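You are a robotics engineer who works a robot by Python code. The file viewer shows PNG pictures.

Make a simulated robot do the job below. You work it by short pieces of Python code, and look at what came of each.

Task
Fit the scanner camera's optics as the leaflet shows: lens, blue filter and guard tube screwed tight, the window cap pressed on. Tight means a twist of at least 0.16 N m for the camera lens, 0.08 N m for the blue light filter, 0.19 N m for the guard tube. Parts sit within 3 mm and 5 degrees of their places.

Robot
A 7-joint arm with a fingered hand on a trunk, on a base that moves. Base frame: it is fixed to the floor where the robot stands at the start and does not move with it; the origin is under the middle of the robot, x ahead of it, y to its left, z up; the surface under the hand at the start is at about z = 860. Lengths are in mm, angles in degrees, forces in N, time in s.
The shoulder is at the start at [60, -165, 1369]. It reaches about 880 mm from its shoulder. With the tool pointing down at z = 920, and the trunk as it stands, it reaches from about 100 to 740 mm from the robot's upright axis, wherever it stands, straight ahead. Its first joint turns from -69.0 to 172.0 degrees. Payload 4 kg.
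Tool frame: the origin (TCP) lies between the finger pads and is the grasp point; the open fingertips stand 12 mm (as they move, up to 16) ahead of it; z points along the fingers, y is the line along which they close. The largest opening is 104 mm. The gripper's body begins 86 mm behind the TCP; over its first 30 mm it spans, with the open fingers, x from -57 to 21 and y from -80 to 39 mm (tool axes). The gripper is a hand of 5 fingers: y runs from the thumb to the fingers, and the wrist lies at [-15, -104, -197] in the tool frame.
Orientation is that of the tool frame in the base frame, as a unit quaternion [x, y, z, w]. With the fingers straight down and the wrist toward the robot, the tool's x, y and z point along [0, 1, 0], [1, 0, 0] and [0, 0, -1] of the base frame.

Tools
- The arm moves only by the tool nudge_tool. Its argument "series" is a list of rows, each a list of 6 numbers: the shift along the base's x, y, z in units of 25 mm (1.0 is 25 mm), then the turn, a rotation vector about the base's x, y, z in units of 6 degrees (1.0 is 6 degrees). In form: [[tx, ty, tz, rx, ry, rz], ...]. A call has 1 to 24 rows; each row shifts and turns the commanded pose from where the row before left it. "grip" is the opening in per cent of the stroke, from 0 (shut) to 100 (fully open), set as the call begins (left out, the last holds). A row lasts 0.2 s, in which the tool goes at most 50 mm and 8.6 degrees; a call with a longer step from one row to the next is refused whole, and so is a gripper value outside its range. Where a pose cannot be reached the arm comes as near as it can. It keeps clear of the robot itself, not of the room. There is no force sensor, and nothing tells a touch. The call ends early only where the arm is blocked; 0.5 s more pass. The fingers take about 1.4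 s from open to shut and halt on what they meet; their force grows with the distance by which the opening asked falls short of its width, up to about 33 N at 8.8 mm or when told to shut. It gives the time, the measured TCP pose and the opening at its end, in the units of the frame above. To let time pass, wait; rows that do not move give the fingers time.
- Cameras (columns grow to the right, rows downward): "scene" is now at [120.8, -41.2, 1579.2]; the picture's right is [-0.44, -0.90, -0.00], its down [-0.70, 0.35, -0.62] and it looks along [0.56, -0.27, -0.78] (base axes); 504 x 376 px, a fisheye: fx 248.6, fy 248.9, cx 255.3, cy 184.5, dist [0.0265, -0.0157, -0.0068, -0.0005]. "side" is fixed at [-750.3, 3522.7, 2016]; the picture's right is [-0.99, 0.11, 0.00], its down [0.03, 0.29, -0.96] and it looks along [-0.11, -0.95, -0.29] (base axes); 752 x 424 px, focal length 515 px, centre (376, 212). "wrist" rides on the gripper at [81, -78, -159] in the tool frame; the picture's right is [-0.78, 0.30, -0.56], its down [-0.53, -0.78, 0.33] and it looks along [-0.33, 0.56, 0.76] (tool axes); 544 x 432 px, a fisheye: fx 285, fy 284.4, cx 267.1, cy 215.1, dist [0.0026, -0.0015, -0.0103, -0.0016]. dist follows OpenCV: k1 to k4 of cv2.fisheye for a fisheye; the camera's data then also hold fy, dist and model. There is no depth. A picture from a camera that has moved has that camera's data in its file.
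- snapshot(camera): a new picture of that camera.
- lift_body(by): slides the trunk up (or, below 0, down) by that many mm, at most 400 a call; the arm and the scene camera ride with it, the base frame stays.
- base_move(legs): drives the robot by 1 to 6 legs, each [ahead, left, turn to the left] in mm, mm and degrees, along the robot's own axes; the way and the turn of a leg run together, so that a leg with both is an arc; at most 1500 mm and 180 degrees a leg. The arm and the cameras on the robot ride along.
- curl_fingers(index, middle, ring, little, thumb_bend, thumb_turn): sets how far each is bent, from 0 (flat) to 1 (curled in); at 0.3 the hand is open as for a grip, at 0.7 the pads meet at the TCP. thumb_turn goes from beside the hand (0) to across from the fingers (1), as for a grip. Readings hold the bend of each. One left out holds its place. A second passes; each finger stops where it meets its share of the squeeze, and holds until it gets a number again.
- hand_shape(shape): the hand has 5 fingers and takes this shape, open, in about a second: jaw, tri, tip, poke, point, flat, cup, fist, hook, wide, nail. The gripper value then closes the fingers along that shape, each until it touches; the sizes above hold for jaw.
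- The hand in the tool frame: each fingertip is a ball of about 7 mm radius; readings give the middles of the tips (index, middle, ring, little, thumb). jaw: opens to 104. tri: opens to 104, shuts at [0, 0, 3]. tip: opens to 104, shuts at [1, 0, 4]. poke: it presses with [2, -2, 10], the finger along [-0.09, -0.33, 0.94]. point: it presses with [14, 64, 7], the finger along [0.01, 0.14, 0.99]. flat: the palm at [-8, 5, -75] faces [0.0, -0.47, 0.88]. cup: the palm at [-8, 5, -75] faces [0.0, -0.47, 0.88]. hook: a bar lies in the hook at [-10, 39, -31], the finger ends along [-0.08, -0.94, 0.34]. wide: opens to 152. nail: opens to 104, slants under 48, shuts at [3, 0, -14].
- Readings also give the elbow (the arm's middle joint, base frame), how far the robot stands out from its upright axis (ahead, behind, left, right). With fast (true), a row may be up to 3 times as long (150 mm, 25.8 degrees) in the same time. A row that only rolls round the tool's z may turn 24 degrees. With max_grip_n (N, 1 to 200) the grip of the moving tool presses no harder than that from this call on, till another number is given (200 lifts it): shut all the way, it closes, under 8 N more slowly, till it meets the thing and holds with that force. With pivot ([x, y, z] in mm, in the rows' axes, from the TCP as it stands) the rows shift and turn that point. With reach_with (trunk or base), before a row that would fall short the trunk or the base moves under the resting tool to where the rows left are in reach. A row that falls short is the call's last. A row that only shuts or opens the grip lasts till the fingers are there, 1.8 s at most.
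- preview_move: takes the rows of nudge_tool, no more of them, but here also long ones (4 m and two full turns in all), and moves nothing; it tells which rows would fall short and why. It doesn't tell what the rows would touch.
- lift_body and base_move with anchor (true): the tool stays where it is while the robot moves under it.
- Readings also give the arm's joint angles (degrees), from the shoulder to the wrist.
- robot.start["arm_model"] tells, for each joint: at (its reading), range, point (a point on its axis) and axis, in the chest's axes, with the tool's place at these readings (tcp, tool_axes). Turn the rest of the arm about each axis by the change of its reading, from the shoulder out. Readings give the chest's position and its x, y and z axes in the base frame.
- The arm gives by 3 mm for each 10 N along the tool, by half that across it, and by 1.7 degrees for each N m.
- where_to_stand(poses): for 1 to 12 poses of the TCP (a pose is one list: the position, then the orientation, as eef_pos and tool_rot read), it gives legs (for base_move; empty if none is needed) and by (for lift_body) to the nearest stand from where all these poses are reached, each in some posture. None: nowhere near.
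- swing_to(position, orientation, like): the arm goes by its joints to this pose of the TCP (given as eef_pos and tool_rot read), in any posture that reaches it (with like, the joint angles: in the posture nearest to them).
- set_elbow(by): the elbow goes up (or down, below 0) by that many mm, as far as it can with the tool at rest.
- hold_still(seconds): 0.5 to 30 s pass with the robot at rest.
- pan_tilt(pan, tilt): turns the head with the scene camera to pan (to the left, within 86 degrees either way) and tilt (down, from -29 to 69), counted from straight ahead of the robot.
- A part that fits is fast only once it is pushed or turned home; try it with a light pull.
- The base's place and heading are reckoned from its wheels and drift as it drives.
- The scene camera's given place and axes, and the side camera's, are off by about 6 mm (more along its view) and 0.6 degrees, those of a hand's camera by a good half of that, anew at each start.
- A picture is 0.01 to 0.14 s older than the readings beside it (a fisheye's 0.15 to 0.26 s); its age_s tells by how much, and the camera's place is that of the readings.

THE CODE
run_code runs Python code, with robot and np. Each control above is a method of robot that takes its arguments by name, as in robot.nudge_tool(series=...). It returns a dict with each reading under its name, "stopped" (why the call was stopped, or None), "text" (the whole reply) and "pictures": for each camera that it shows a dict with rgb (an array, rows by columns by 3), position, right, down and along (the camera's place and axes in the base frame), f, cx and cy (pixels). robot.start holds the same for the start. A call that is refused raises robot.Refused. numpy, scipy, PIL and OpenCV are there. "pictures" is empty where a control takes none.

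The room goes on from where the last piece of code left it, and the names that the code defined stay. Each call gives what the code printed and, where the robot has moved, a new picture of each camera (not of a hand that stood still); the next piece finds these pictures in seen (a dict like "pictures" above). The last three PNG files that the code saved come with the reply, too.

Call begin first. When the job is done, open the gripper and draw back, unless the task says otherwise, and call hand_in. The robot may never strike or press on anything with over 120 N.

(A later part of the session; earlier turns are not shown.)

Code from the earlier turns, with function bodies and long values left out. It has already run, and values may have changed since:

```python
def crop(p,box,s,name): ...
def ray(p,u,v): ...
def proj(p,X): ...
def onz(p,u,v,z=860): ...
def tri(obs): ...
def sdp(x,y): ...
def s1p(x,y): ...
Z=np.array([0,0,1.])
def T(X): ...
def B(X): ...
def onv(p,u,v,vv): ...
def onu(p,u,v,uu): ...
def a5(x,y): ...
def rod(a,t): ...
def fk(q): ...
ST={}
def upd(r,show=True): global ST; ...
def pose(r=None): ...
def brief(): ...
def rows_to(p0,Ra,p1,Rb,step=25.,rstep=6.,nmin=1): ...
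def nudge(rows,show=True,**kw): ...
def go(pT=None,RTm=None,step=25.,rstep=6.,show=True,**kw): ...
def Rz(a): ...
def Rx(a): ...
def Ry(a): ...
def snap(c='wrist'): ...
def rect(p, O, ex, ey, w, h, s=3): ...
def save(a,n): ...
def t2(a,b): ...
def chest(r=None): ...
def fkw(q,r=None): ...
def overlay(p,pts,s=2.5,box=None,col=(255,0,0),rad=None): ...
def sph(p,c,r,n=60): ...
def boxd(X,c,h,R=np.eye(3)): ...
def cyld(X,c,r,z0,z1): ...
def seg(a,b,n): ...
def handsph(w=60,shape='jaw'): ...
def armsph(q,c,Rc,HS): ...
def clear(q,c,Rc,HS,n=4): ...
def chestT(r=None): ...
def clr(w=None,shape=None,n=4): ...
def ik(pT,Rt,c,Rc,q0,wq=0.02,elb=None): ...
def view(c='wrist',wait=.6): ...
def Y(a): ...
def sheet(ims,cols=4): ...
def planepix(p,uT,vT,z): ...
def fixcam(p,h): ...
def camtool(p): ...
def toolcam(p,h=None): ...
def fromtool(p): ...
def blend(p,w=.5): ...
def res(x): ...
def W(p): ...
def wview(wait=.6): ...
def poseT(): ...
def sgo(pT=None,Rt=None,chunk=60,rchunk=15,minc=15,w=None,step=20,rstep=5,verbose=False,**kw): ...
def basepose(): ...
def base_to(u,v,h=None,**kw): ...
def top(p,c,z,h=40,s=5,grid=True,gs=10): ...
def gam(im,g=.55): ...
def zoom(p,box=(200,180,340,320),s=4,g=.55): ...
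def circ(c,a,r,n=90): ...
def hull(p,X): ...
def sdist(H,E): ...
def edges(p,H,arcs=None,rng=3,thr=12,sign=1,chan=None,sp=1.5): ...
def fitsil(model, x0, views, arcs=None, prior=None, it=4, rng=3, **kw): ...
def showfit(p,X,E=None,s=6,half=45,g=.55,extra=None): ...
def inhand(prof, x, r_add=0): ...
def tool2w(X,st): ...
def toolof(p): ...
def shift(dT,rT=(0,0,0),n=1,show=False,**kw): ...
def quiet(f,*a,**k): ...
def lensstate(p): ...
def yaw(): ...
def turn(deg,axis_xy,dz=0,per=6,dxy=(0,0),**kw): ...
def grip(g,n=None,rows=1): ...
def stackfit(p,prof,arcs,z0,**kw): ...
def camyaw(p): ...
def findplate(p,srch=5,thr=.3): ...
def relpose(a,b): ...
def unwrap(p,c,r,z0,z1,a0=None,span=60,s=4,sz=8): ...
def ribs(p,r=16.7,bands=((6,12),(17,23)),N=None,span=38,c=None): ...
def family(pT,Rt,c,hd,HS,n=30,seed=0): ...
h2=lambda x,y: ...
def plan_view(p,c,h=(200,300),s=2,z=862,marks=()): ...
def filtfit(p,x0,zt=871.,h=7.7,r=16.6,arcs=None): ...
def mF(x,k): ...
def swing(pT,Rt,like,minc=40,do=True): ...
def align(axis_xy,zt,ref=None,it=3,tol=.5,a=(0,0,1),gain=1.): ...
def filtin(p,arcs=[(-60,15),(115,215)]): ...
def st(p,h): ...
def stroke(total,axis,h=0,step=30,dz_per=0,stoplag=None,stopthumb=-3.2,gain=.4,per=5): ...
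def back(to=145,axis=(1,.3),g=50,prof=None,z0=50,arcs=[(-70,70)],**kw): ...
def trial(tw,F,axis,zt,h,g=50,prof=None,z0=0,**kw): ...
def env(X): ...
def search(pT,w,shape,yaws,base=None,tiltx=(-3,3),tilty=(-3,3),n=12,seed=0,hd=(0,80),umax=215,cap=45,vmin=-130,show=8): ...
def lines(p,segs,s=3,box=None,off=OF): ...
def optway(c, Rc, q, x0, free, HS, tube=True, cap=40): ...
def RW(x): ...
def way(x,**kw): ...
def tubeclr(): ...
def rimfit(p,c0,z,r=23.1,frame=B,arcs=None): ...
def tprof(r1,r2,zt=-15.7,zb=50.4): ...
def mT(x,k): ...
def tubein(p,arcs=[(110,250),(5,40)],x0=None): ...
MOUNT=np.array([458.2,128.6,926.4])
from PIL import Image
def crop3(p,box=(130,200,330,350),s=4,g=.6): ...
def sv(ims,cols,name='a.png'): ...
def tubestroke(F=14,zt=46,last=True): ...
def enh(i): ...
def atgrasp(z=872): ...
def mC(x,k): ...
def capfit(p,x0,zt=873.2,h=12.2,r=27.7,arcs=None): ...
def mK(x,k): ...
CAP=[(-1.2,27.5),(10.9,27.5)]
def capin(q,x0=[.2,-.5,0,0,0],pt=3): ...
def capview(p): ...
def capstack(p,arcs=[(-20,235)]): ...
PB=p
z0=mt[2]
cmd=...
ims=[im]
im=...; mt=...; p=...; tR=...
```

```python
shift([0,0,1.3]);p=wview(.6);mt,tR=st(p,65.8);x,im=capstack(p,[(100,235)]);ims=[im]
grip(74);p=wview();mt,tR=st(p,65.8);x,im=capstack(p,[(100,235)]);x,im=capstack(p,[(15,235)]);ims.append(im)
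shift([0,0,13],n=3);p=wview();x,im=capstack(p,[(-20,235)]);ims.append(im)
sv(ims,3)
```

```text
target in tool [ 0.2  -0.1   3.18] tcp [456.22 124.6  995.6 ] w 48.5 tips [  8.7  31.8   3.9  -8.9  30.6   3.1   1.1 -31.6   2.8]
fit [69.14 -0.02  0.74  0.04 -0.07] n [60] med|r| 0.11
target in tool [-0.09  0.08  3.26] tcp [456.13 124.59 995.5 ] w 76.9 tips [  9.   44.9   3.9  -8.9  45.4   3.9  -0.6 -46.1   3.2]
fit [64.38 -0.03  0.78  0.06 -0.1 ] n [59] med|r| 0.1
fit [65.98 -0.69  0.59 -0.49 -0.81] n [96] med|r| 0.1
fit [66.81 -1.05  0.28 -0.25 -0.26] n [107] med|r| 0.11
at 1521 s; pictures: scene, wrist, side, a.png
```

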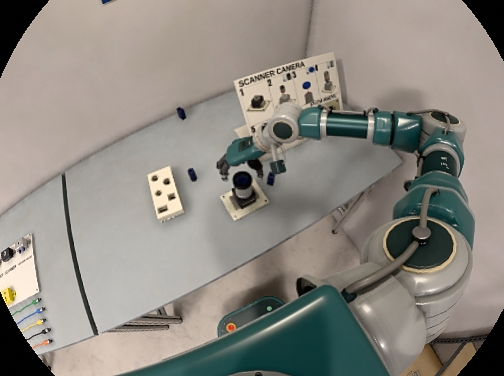

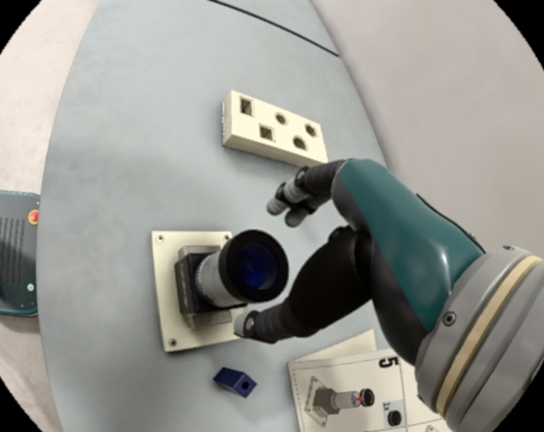

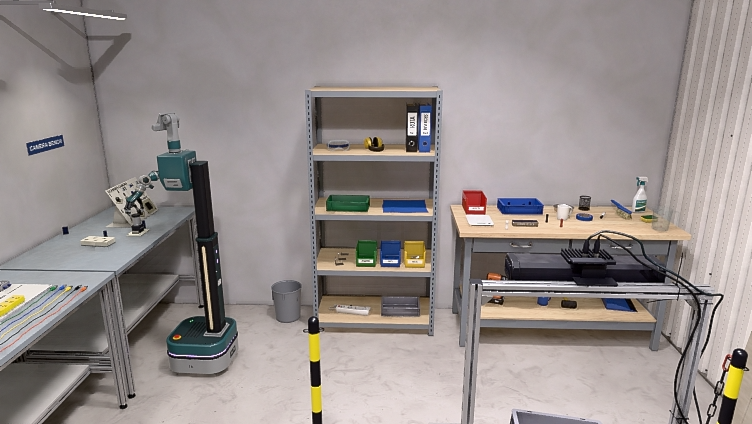

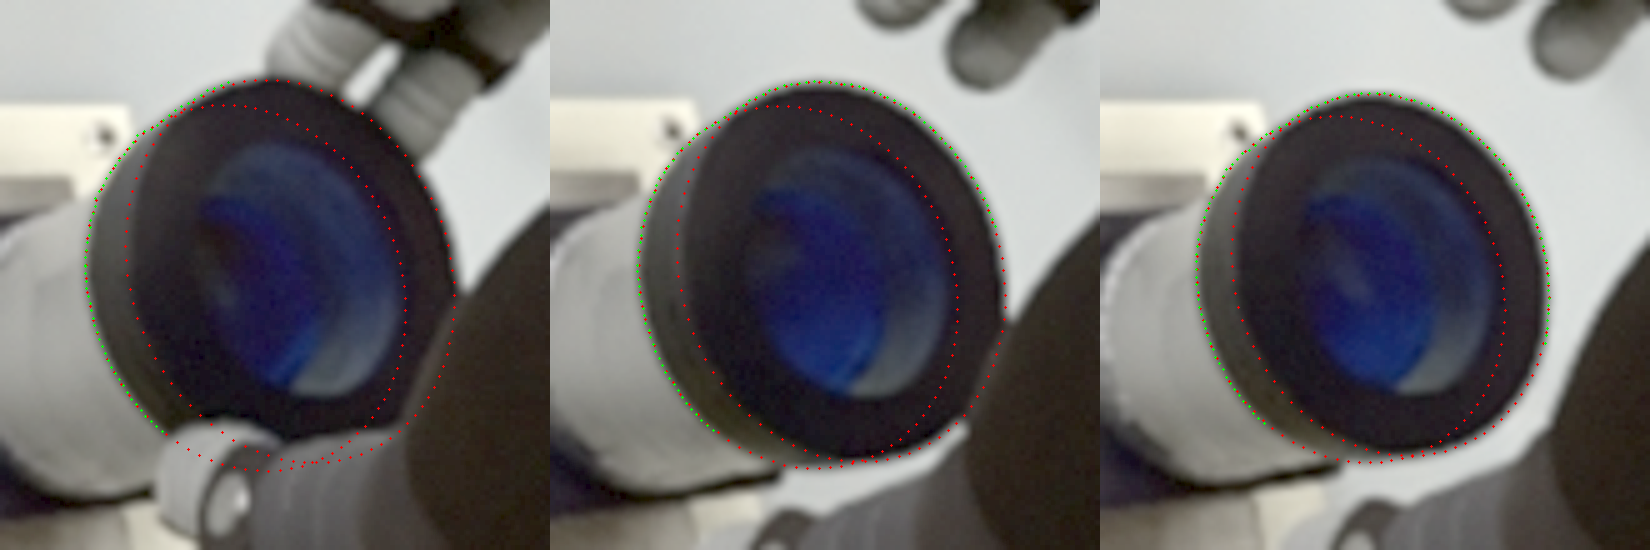

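```python
p=align((0.5,0.),-1.0,ref=(0,0,66.3),it=4,tol=.4,gain=.7)
grip(0,5);grip(0,12,2)
p=wview();mt,tR=st(p,62.5);x,im=capstack(p,[(100,235)]);ims=[im];z0=mt[2];cmd=0
for i in range(5):
    d=tR@np.r_[(mt[:2]-[.6,0.])*.4,0];d=np.clip(d,-.4,.4);d[2]=-1.1;cmd+=1.1
    shift(d);p=wview();mt,tR,xf,im=quiet(capview,p);x,im=quiet(capstack,p,[(100,235)]);ims.append(im)
    print('cmd',round(cmd,1),'short by',round(mt[2]-(z0-cmd),1),'tube top in tool',mt,'cap',xf[:4],'h',x[:3],'w',ST['gripper_width'])
    if max(abs(xf[2]),abs(xf[3]))>4 or mt[2]-(z0-cmd)>3.2: break
sv(ims,3)
```

```text
mount [456.69 125.04 926.85  -0.64] n [(0, 0.73), (2, 1.2), (3, 0.65)] res 1.2 in tool [-1.49  1.37 81.24]
  need [  1.9    0.29 -15.96] tilt [-0.16 -0.36 -0.  ]
  mount [457.14 124.46 926.69  -0.65] n [(0, 0.91), (2, 1.44), (3, 0.8)] res 0.9 in tool [-0.26 -1.78 65.1 ]
  need [-0.84 -1.78  0.2 ] tilt [-0.11 -0.44 -0.  ]
  mount [456.77 125.48 926.76  -0.5 ] n [(0, 0.86), (2, 1.33), (3, 0.75)] res 1.1 in tool [ 0.33  0.05 65.19]
  need [-0.33  0.06  0.11] tilt [-0.1  -0.43 -0.  ]
target in tool [ 0.55 -0.24  2.38] tcp [456.66 125.08 991.7 ] w 47.8 tips [  9.   30.2   4.5  -8.8  29.9   4.1  -1.1 -33.5   3.5]
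fit [63.51  0.01 -0.39 -0.07  0.1 ] n [59] med|r| 0.2
cmd 1.1 short by 0.9 tube top in tool [ 0.78 -0.27  2.15] cap [ 1.17 -1.53 -0.97  0.64] h [63.64  0.01 -0.34] w 47.8
cmd 2.2 short by 2.2 tube top in tool [ 0.65 -0.01  2.38] cap [ 1.23 -1.43 -0.92  0.93] h [63.39  0.01 -0.23] w 47.7
cmd 3.3 short by 2.9 tube top in tool [ 0.8  -0.18  1.99] cap [ 1.23 -1.38 -1.2   0.95] h [63.48  0.01 -0.22] w 47.6
cmd 4.4 short by 3.2 tube top in tool [ 1.18 -0.15  1.23] cap [ 1.23 -1.12 -1.2   1.08] h [63.58  0.01 -0.47] w 47.6
at 1532 s; pictures: scene, wrist, side, a.png
```

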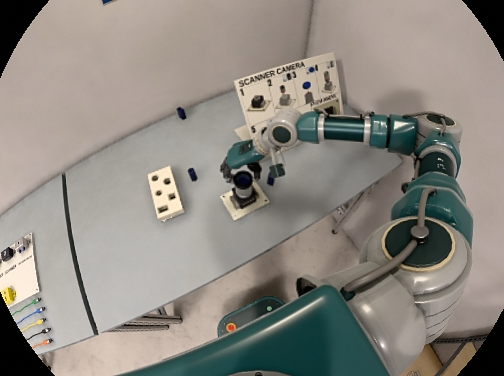

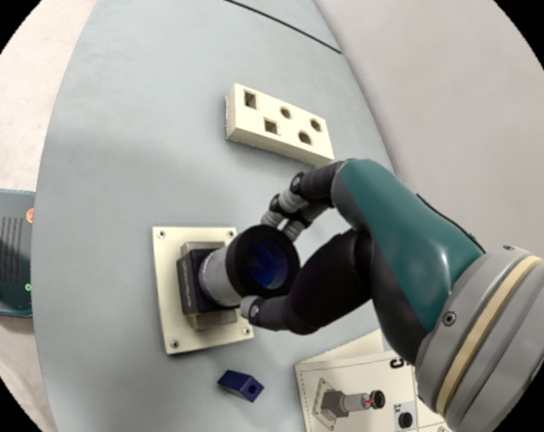

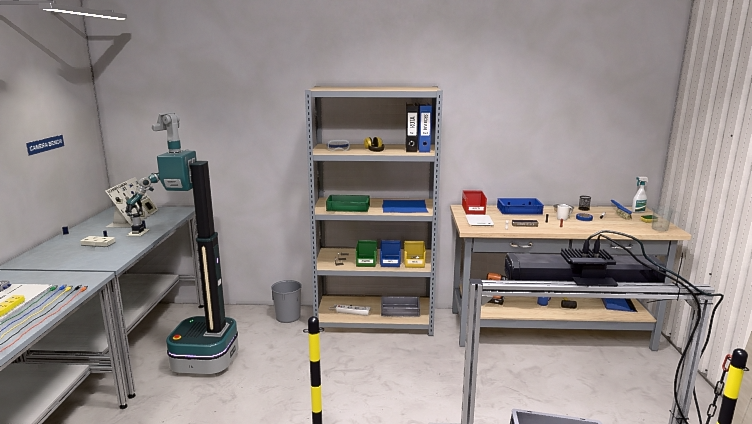

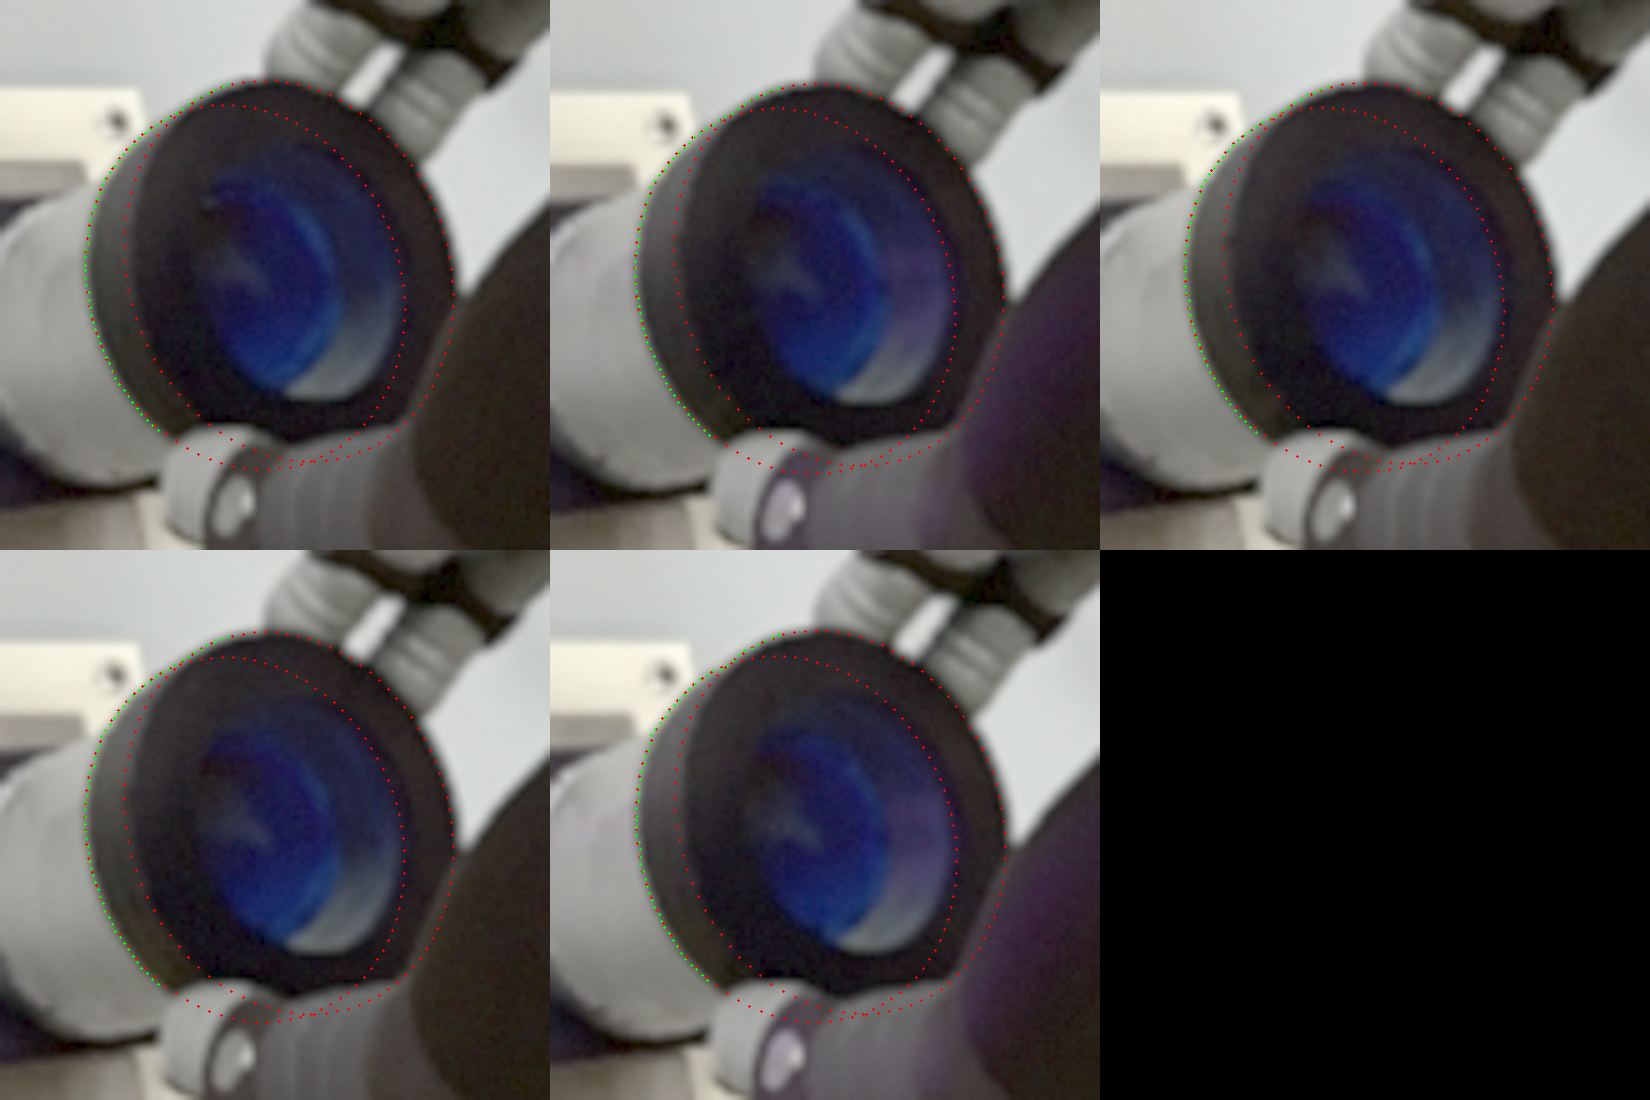

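```python
ims=[]
for dz in (3.2,1.2,1.2):
    shift([0,0,dz]);p=wview();mt,tR,xf,im=quiet(capview,p);x,im2=quiet(capstack,p,[(100,235)]);ims.append(im)
    print(dz,'tube top in tool',mt,'cap',xf[:4],'h',x[:3],'w',ST['gripper_width'],poseT()[0])
sv(ims,3)
```

```text
3.2 tube top in tool [0.87 0.19 2.47] cap [ 1.33 -1.22 -0.82  0.66] h [63.7   0.01 -0.36] w 47.4 [457.   123.51 991.6 ]
1.2 tube top in tool [0.66 0.68 3.21] cap [ 1.21 -0.89 -0.92  0.39] h [64.16  0.01 -0.34] w 46.8 [457.06 122.51 992.6 ]
1.2 tube top in tool [0.85 0.59 4.11] cap [ 1.6  -1.11 -2.81  0.36] h [64.54  0.01 -0.35] w 46.9 [456.29 124.21 993.3 ]
at 1535 s; pictures: scene, wrist, side, a.png
```

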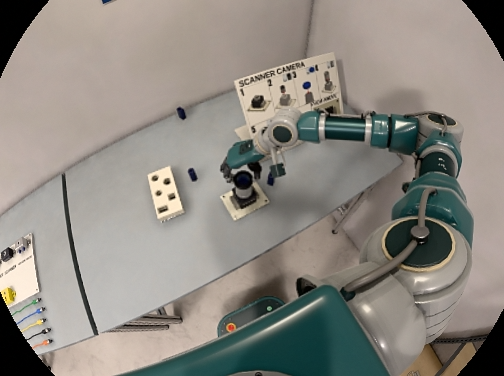

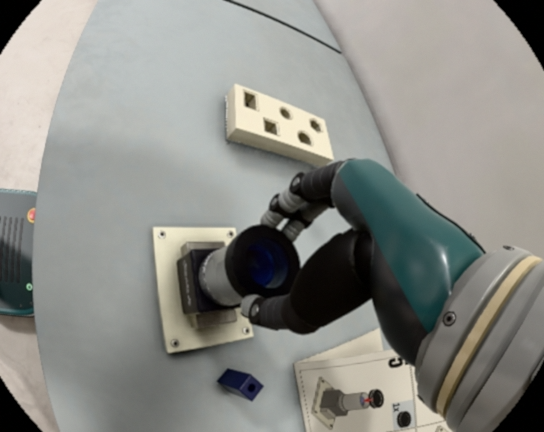

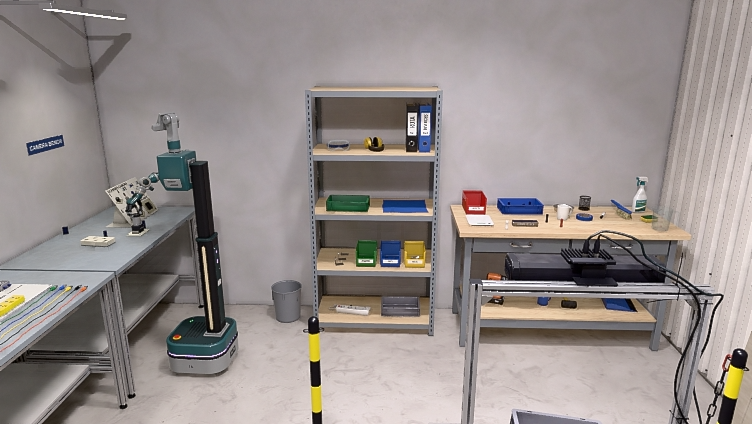

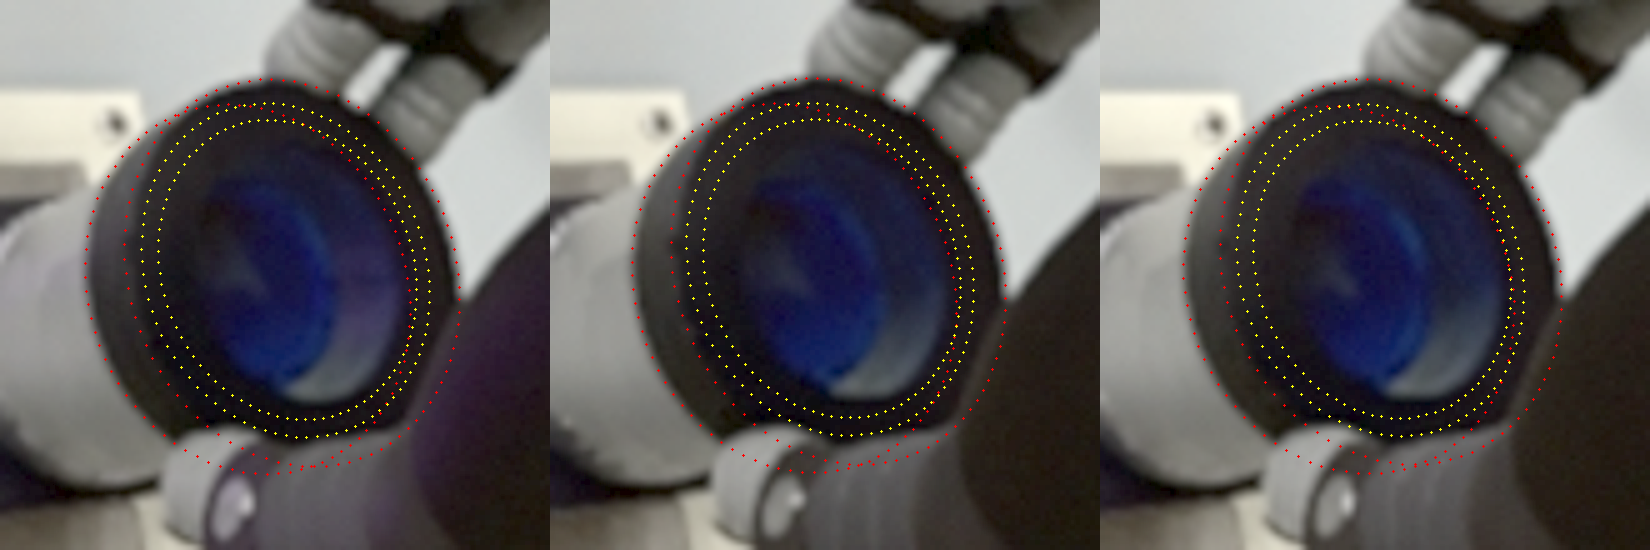

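```python
def capxy(p,arcs=[(0,40),(100,235)]):
    m=quiet(findplate,p)
    mod=lambda x,k:B(np.vstack([circ([m[0]+x[1],m[1]+x[2],m[2]+x[0]-dz],Z,27.5) for dz in (0,12)]))
    x,E=quiet(fitsil,mod,[65.5,0,0],[p],arcs=[arcs],prior=[.02,5,5],thr=8);tp,tR=toolof(p)
    mt=tR.T@(m[:3]+[0,0,62.5]-tp)
    print('cap off axis (if at 65.5): bench',x[1:],'tool',(tR.T@np.r_[x[1:],0])[:2],'| tube top in tool',mt)
    return x,mt,tR
print('first seat');capxy(PB,[(-20,235)]);capxy(PB)
shift([0,0,-2.0]);p=wview();x,mt,tR=capxy(p);LT=[p]
for i in range(2):
    shift(tR@[-.2,1.0,0]);p=wview();x,mt,tR=capxy(p);LT.append(p)
sv([zoom(q,(190,205,320,325),4,.6) for q in LT],3)
```

```text
first seat
cap off axis (if at 65.5): bench [0.16 0.24] tool [-0.01  0.29] | tube top in tool [-0.52  0.72 15.29]
cap off axis (if at 65.5): bench [-0.05  0.05] tool [0.07 0.02] | tube top in tool [-0.52  0.72 15.29]
cap off axis (if at 65.5): bench [-0.46 -0.75] tool [-0.02 -0.88] | tube top in tool [0.91 0.42 2.96]
cap off axis (if at 65.5): bench [-0.62 -0.77] tool [ 0.1  -0.99] | tube top in tool [0.55 0.26 3.22]
cap off axis (if at 65.5): bench [ 0.31 -0.6 ] tool [-0.58 -0.33] | tube top in tool [ 1.29 -0.67  3.33]
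at 1538 s; pictures: scene, wrist, side, a.png
```

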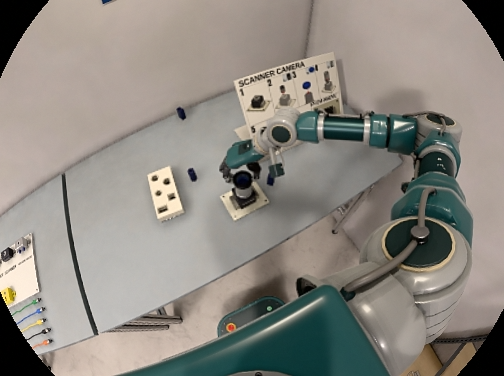

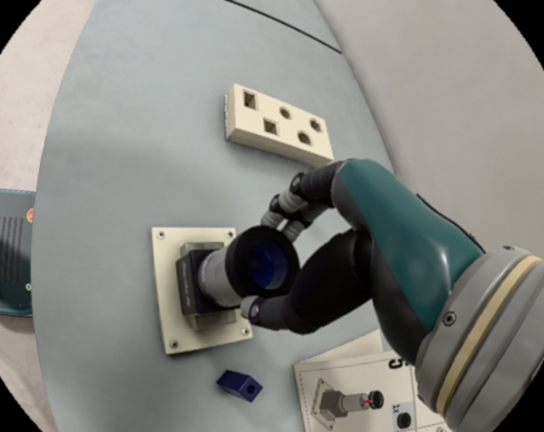

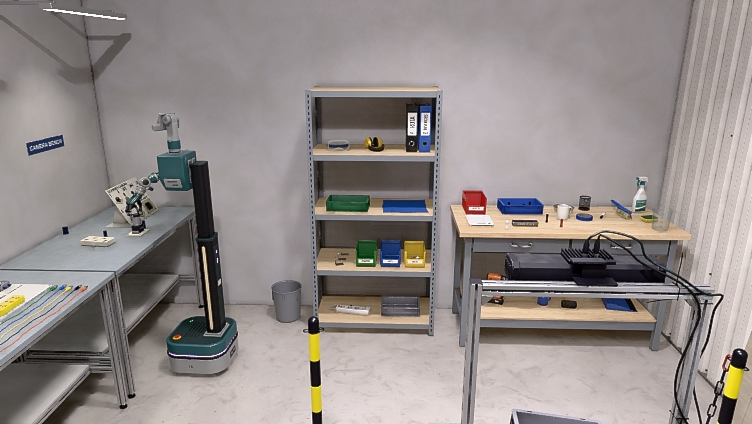

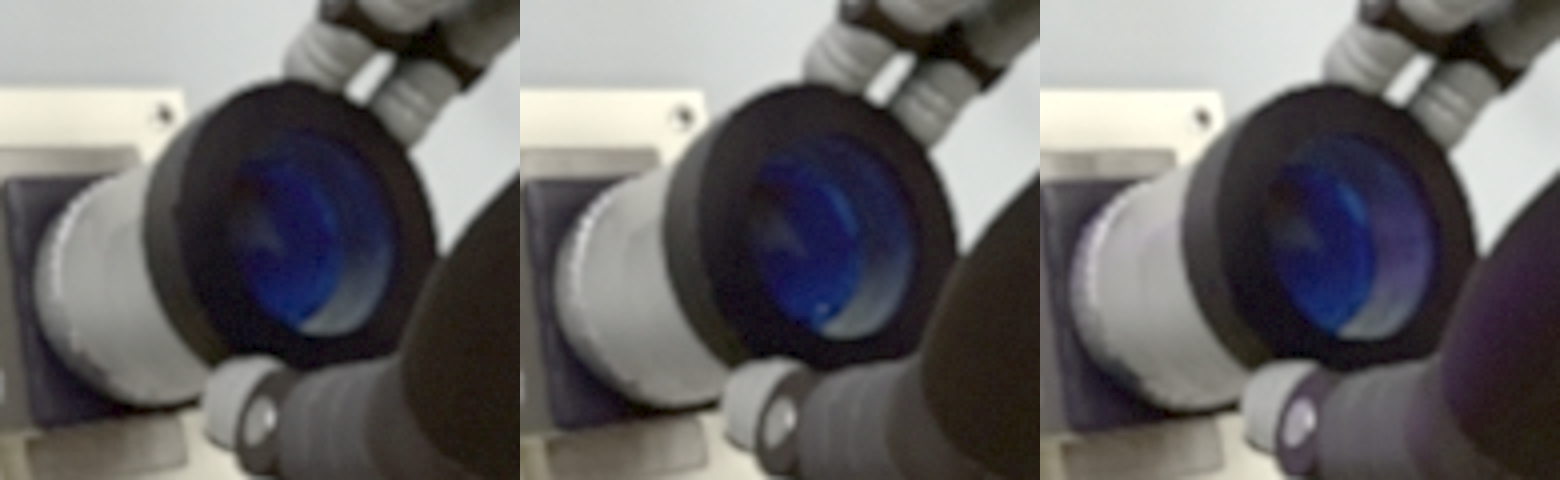

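```python
ims=[]
shift([0,0,4]);p=wview();mt,tR,xf,im=capview(p);ims.append(im)
x,_=capstack(p,[(0,40),(100,235)][1:])
def capoff(p):
    v=toolcam(p);xf,E=quiet(fitsil,lambda x,k:inhand(CAP,x),[1,-1,0,0,0],[v],arcs=[[(0,40),(100,235)]],prior=[5,5,.2,.2,.1],thr=8)
    m=quiet(findplate,p);tp,tR=toolof(p);mt=tR.T@(m[:3]+[0,0,62.5]-tp)
    print('cap',xf[:2],'tube',mt,'off',xf[:2]-mt[:2]);return xf[:2]-mt[:2],mt,tR
off,mt,tR=capoff(p)
for i in range(3):
    if np.linalg.norm(off)<.35: break
    shift(tR@np.r_[-off*.7,0]);p=wview();off,mt,tR=capoff(p)
z0=mt[2];cmd=0
for i in range(8):
    d=np.clip(tR@np.r_[-off*.5,0],-.4,.4);d[2]=-1.2;cmd+=1.2
    shift(d);p=wview(.5);off,mt,tR=capoff(p);sh=mt[2]-(z0-cmd);print('   short',round(sh,1))
    if sh>2.2: break
ims.append(quiet(capview,p)[3]);sv(ims,2)
```

```text
fit [ 1.52 -1.76 -0.84  0.95 -0.05] n [77] med|r| 0.11
tube top in tool [ 1.7  -0.78  7.77] cap [ 1.52 -1.76 -0.84  0.95] tcp [457.89 123.65 997.6 ] w 47.0 [  8.6  29.6   4.1  -8.2  29.6   3.7  -0.7 -34.3   2.5]
fit [70.56  0.02 -0.68 -0.05  0.09] n [61] med|r| 0.18
cap [ 1.47 -1.72] tube [ 1.7  -0.78  7.77] off [-0.23 -0.94]
cap [ 1.49 -1.71] tube [ 1.73 -0.71  7.87] off [-0.23 -0.99]
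cap [ 1.26 -1.75] tube [ 1.65 -1.18  6.34] off [-0.39 -0.58]
cap [ 1.24 -2.38] tube [ 1.12 -2.19  6.9 ] off [ 0.12 -0.18]
cap [ 1.31 -2.35] tube [ 1.36 -2.58  5.68] off [-0.05  0.23]
   short -0.0
cap [ 1.33 -2.43] tube [ 1.72 -2.61  4.37] off [-0.39  0.18]
   short -0.1
cap [ 0.94 -2.58] tube [ 1.06 -3.06  4.25] off [-0.12  0.48]
   short 1.0
cap [ 1.08 -2.5 ] tube [ 1.25 -2.41  2.86] off [-0.18 -0.1 ]
   short 0.8
cap [ 1.06 -2.5 ] tube [ 1.12 -2.5   2.41] off [-0.07 -0.01]
   short 1.5
cap [ 1.47 -2.56] tube [ 1.81 -2.59  2.2 ] off [-0.34  0.03]
   short 2.5
at 1549 s; pictures: scene, wrist, side, a.png
```

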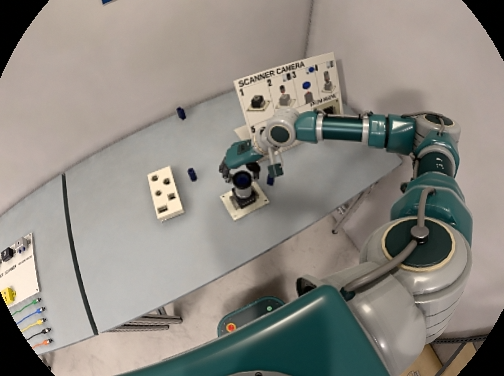

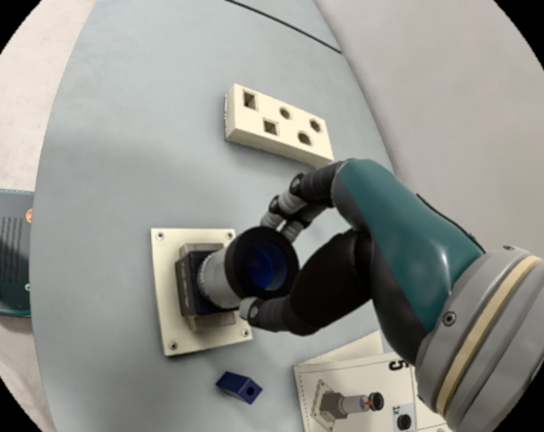

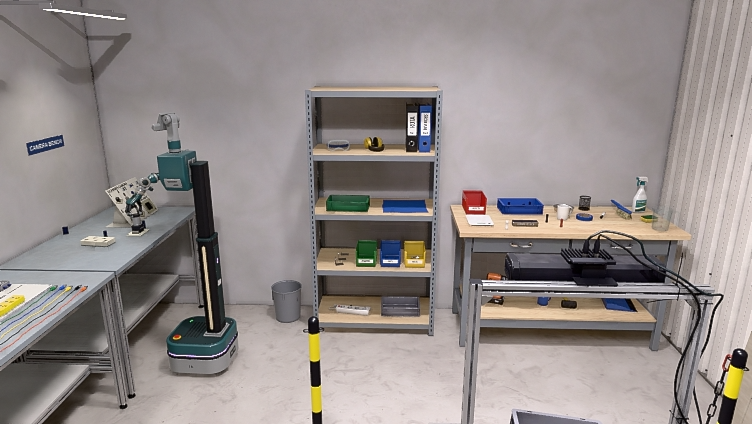

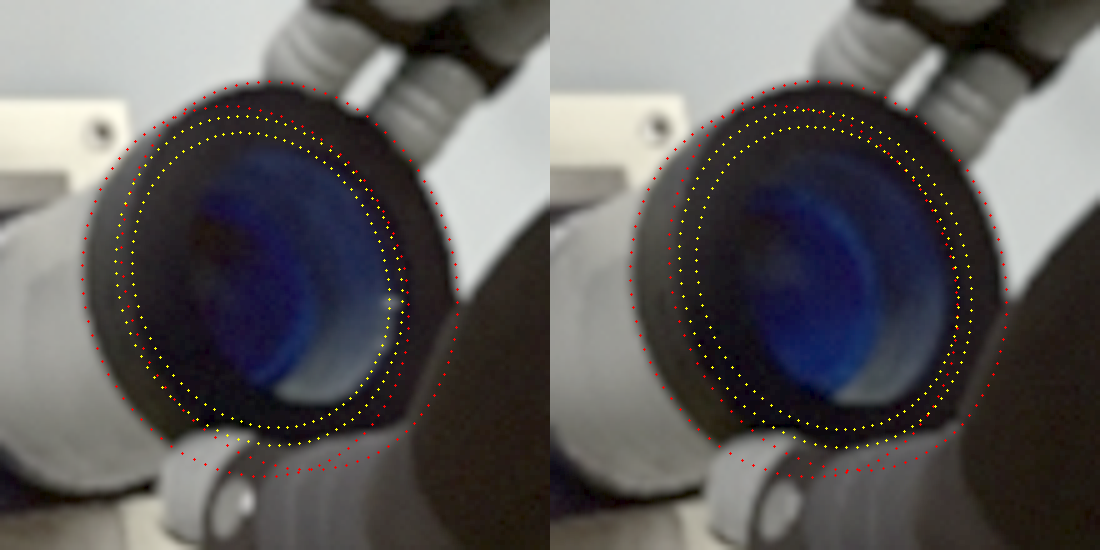

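```python
shift([0,0,2.]);grip(74);shift([0,0,15],n=3)
p=wview();x,im=capstack(p,[(-20,235)]);capxy(p,[(-20,235)]);ims=[im]
shift([0,0,5]);grip(27,200)
p=quiet(align,(0,0.3),14,ref=(0,0,65.8),it=4,tol=.5,gain=.7)
mt,tR=st(p,65.8)
z0=mt[2];cmd=0
for i in range(9):
    d=tR@np.r_[(mt[:2]-[0,.3])*.2,0];d=np.clip(d,-.2,.2);d[2]=-2;cmd+=2
    r=shift(d);p=wview(.5);m=quiet(findplate,p);tp,tR=toolof(p);mt=tR.T@(m[:3]+[0,0,65.8]-tp)
    sh=mt[2]-(z0-cmd);tips=np.array(ST['fingertips'])[[0,1,4]]
    print('cmd',cmd,'short by',round(sh,1),'cap top in tool',mt,'tcp',poseT()[0],'w',ST['gripper_width'],tips.ravel(),r['stopped'])
    if sh>11 or r['stopped'] or np.abs(np.abs(tips[:,1])-21.5).max()>4.5: break
ims.append(zoom(p,(200,205,310,315),5,.6))
upd(robot.hold_still(seconds=1.),False)
shift([0,0,sh+5],n=5);grip(74)
p=wview();x,im=capstack(p,[(-20,235)]);capxy(p,[(-20,235)]);ims.append(im)
sv(ims,3)
```

```text
fit [65.88 -0.01 -0.06 -1.07  0.05] n [109] med|r| 0.1
cap off axis (if at 65.5): bench [0.35 0.  ] tool [-0.29  0.19] | tube top in tool [ 1.56 -2.28 17.43]
target in tool [-0.33  0.   14.45] tcp [ 456.    125.38 1007.5 ] w 28.5 tips [ 10.   21.3   4.7  -8.5  20.9   3.9   0.5 -20.8   2.8]
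cmd 2 short by -0.7 cap top in tool [ 0.13  0.15 11.72] tcp [ 456.57  124.96 1005.5 ] w 30.0 [ 10.   21.3   4.7  -8.5  20.9   3.9   0.1 -21.6   2. ] None
cmd 4 short by 2.1 cap top in tool [-0.45 -0.06 12.59] tcp [ 456.43  125.24 1005.9 ] w 27.1 [ 10.   21.3   4.7  -9.4  21.6   3.6  -0.1 -20.4   2.8] None
cmd 6 short by 3.8 cap top in tool [ 0.01 -0.03 12.21] tcp [ 456.84  125.21 1005.7 ] w 29.1 [ 10.   21.3   4.7  -9.4  21.6   3.6   0.3 -21.9   3.3] None
cmd 8 short by 4.8 cap top in tool [ 1.09 -0.86 11.28] tcp [ 457.17  125.66 1003.4 ] w 29.9 [  8.8  21.    3.6  -9.4  21.6   3.6   0.4 -22.7   2.8] None
cmd 10 short by 6.3 cap top in tool [ 0.25 -0.39 10.78] tcp [ 457.58  125.63 1003.4 ] w 26.4 [  8.6  19.    3.7  -8.4  19.1   4.2  -0.1 -19.6   1.9] None
cmd 12 short by 8.3 cap top in tool [ 0.25 -0.81 10.79] tcp [ 457.33  125.28 1003.1 ] w 28.3 [  7.   20.    3.4  -9.2  20.    3.2  -0.2 -18.2   2.3] None
cmd 14 short by 10.2 cap top in tool [ 0.2  -0.76 10.61] tcp [ 457.25  125.17 1003.1 ] w 28.4 [  9.3  20.1   3.1  -9.2  20.    3.2  -0.2 -18.2   2.3] None
cmd 16 short by 12.2 cap top in tool [ 0.32 -0.72 10.61] tcp [ 457.26  125.07 1003.1 ] w 28.5 [  9.3  20.1   3.1  -9.2  20.    3.2  -0.2 -18.2   2.3] None
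fit [66.14 -0.01 -0.04 -0.94  0.03] n [107] med|r| 0.1
cap off axis (if at 65.5): bench [0.48 0.14] tool [-0.32  0.38] | tube top in tool [-0.03  2.01 16.83]
at 1570 s; pictures: scene, wrist, side, a.png
```

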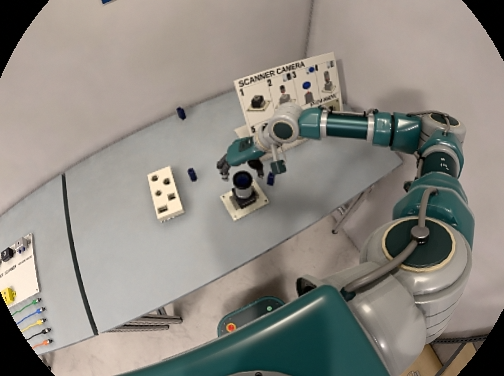

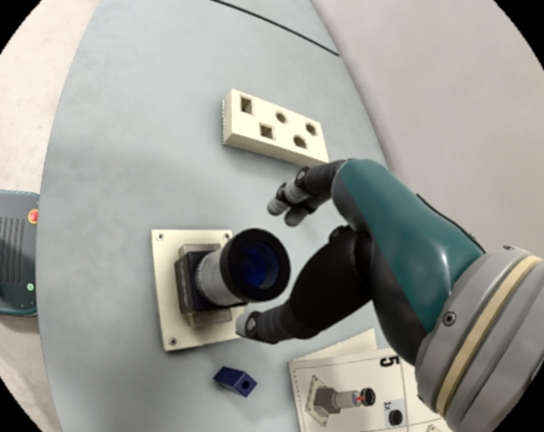

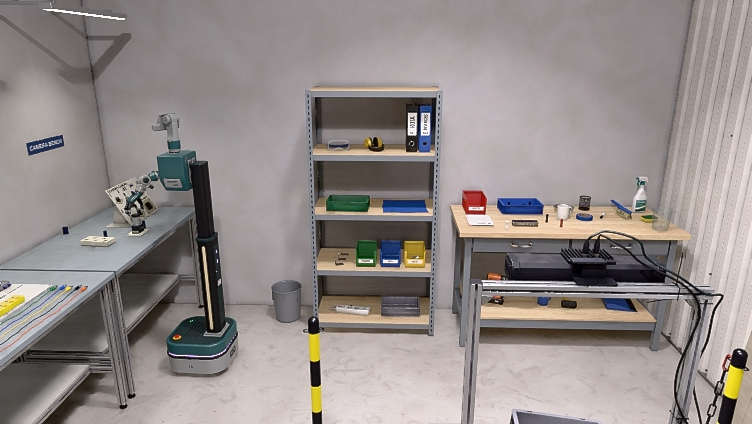

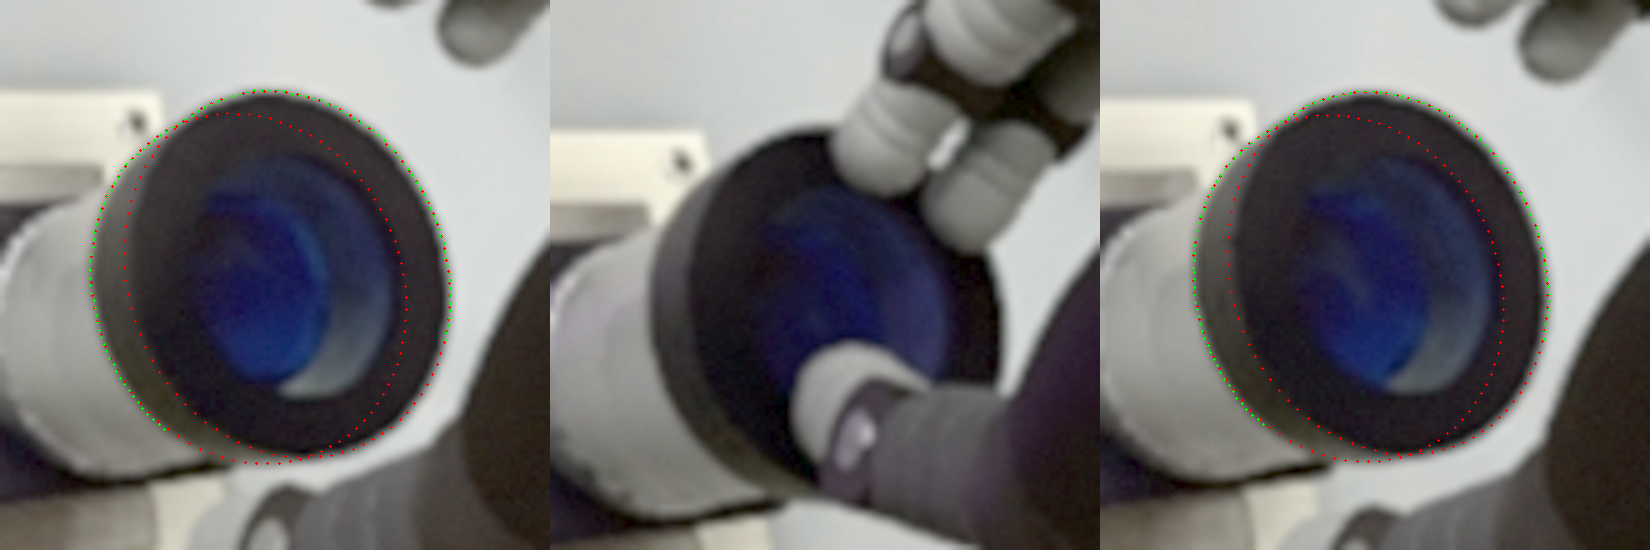

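```python
p=quiet(align,(0.5,0.),-3.0,ref=(0,0,65.8),it=4,tol=.4,gain=.7)
grip(56,1.5);grip(0,1.5);grip(0,1.5,5)
p=wview();mt,tR=st(p,65.8);x,im=capstack(p,[(100,235)]);ims=[im];capxy(p)
for dz in (1.5,1.5,1.5):
    shift([0,0,dz]);p=wview(.6);mt,tR=st(p,65.8);x,im=capstack(p,[(100,235)]);ims.append(im);capxy(p)
sv(ims,2)
```

```text
target in tool [ 0.85 -0.65 -2.8 ] tcp [457.46 125.1  989.2 ] w 51.9 tips [  9.7  32.5   3.7  -9.   33.2   4.6   0.5 -34.5   3.6]
fit [65.91  0.02 -0.17 -0.05  0.08] n [61] med|r| 0.1
cap off axis (if at 65.5): bench [ 0.32 -0.13] tool [-0.34  0.07] | tube top in tool [ 0.82 -0.65  0.5 ]
target in tool [ 0.52 -0.11 -1.71] tcp [457.51 124.81 990.5 ] w 51.7 tips [  9.5  33.4   3.8  -9.   33.2   4.6  -0.2 -34.6   3.4]
fit [65.81  0.02 -0.21 -0.06  0.09] n [61] med|r| 0.1
cap off axis (if at 65.5): bench [ 0.27 -0.2 ] tool [-0.34 -0.02] | tube top in tool [ 0.5  -0.1   1.59]
target in tool [ 0.17 -0.33  0.31] tcp [456.31 125.33 992.9 ] w 51.6 tips [  9.1  31.6   3.8  -9.   33.2   4.6  -0.2 -34.6   3.4]
fit [65.88  0.02 -0.23 -0.06  0.11] n [60] med|r| 0.1
cap off axis (if at 65.5): bench [ 0.33 -0.19] tool [-0.38  0.02] | tube top in tool [ 0.14 -0.32  3.61]
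target in tool [-0.17 -0.08  1.33] tcp [455.5  124.69 993.2 ] w 51.6 tips [  9.1  31.6   3.8  -9.   33.2   4.6  -0.2 -34.6   3.4]
fit [65.86  0.01 -0.12 -0.07  0.12] n [59] med|r| 0.11
cap off axis (if at 65.5): bench [ 0.3  -0.09] tool [-0.3   0.09] | tube top in tool [-0.19 -0.08  4.63]
at 1581 s; pictures: scene, wrist, side, a.png
```

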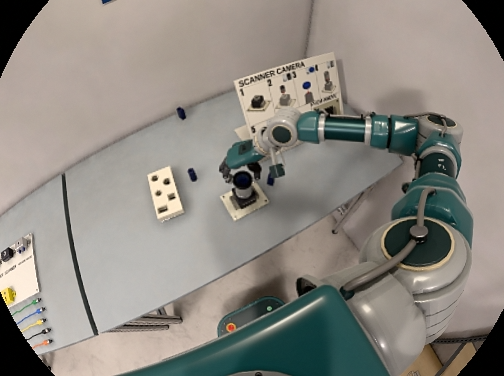

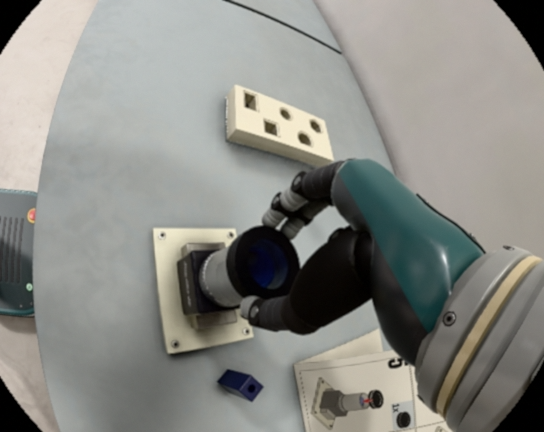

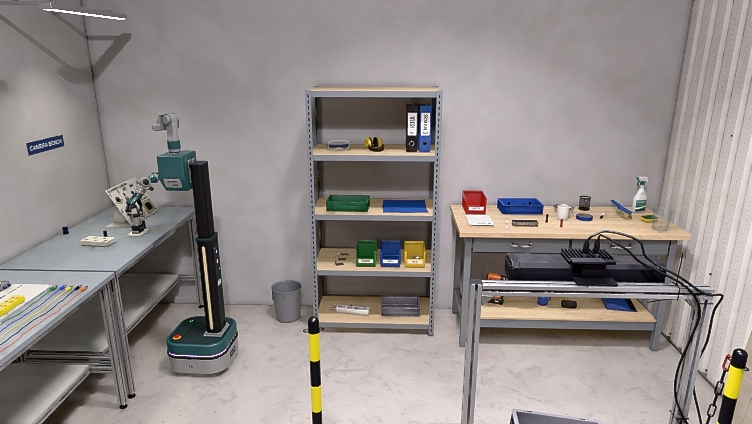

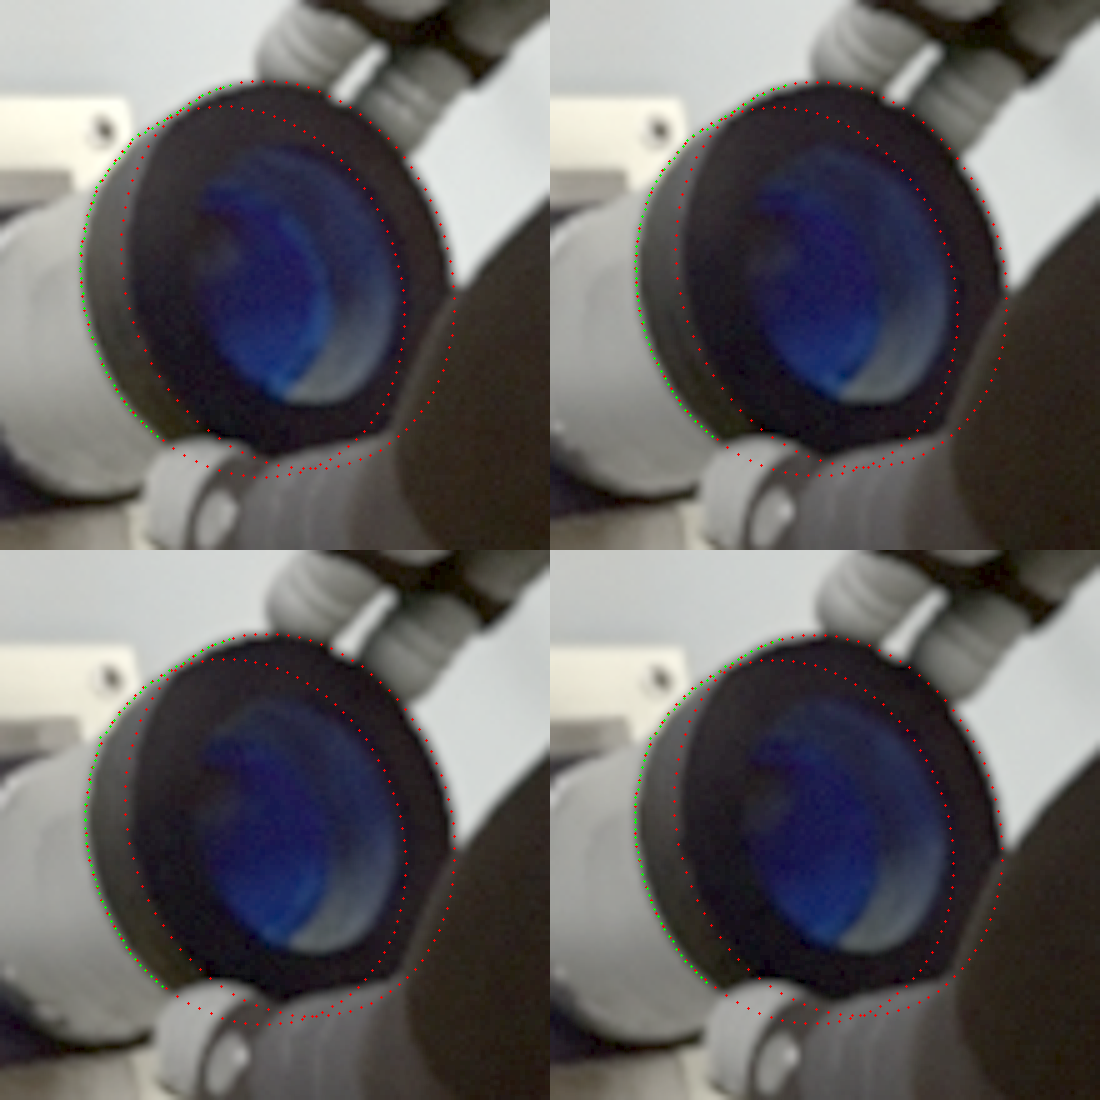

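```python
grip(80,200)
shift([0,0,20],n=4)
p=wview();x,im=capstack(p,[(-20,235)]);capxy(p,[(-20,235)])
shift([0,0,50],n=5)
grip(100)
ok=sgo([430,60,1150],Y(30),chunk=80,rchunk=30)
ok=ok and sgo([340,-40,1200],Y(0),chunk=80,rchunk=30)
upd(robot.pan_tilt(pan=-20,tilt=50),False)
F1=view('scene')
c=proj(F1,B(MOUNT)).round().astype(int)
save(zoom(F1,(c[0]-45,c[1]-50,c[0]+45,c[1]+40),9,.7),'a.png')
s0=robot.start['pictures']['side']['rgb'];s1_=view('side')['rgb']
box=(30,160,220,280)
sv([np.array(Image.fromarray(s[box[1]:box[3],box[0]:box[2]]).resize((950,600),Image.BICUBIC)) for s in (s0,s1_)],1,'b.png')
```

```text
fit [66.08 -0.   -0.17 -1.13  0.11] n [105] med|r| 0.1
cap off axis (if at 65.5): bench [ 0.47 -0.06] tool [-0.43  0.2 ] | tube top in tool [ 0.23  1.26 26.36]
t 1593.5 stop None | tcpT [ 429.54   59.12 1148.9 ] zT [0.001, 0.002, -1.0] yT [0.866, 0.5, 0.002] w 97.2 q [62.4, 86.2, -68.0, 128.6, 77.5, -50.4, 12.3] elbT [  85.21 -189.6  1370.3 ] chestz 1381.9 base [56.8, 308.8, -11.8]
   clr [('fing-stack', 135), ('thumb-stack', 157), ('fing-gL', 199), ('fing-leaf', 200)]
t 1597.0 stop None | tcpT [ 340.82  -39.77 1202.2 ] zT [0.003, 0.0, -1.0] yT [1.0, 0.001, 0.003] w 97.2 q [66.1, 114.2, -67.2, 139.6, 77.8, -50.1, 31.9] elbT [ -63.29 -161.69 1434.3 ] chestz 1378.9 base [56.8, 308.8, -11.8]
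   clr [('fing-stack', 229), ('thumb-stack', 272), ('fing-pegC', 284), ('elbow-right', 290)]
at 1600 s; pictures: scene, wrist, side, a.png, b.png
```

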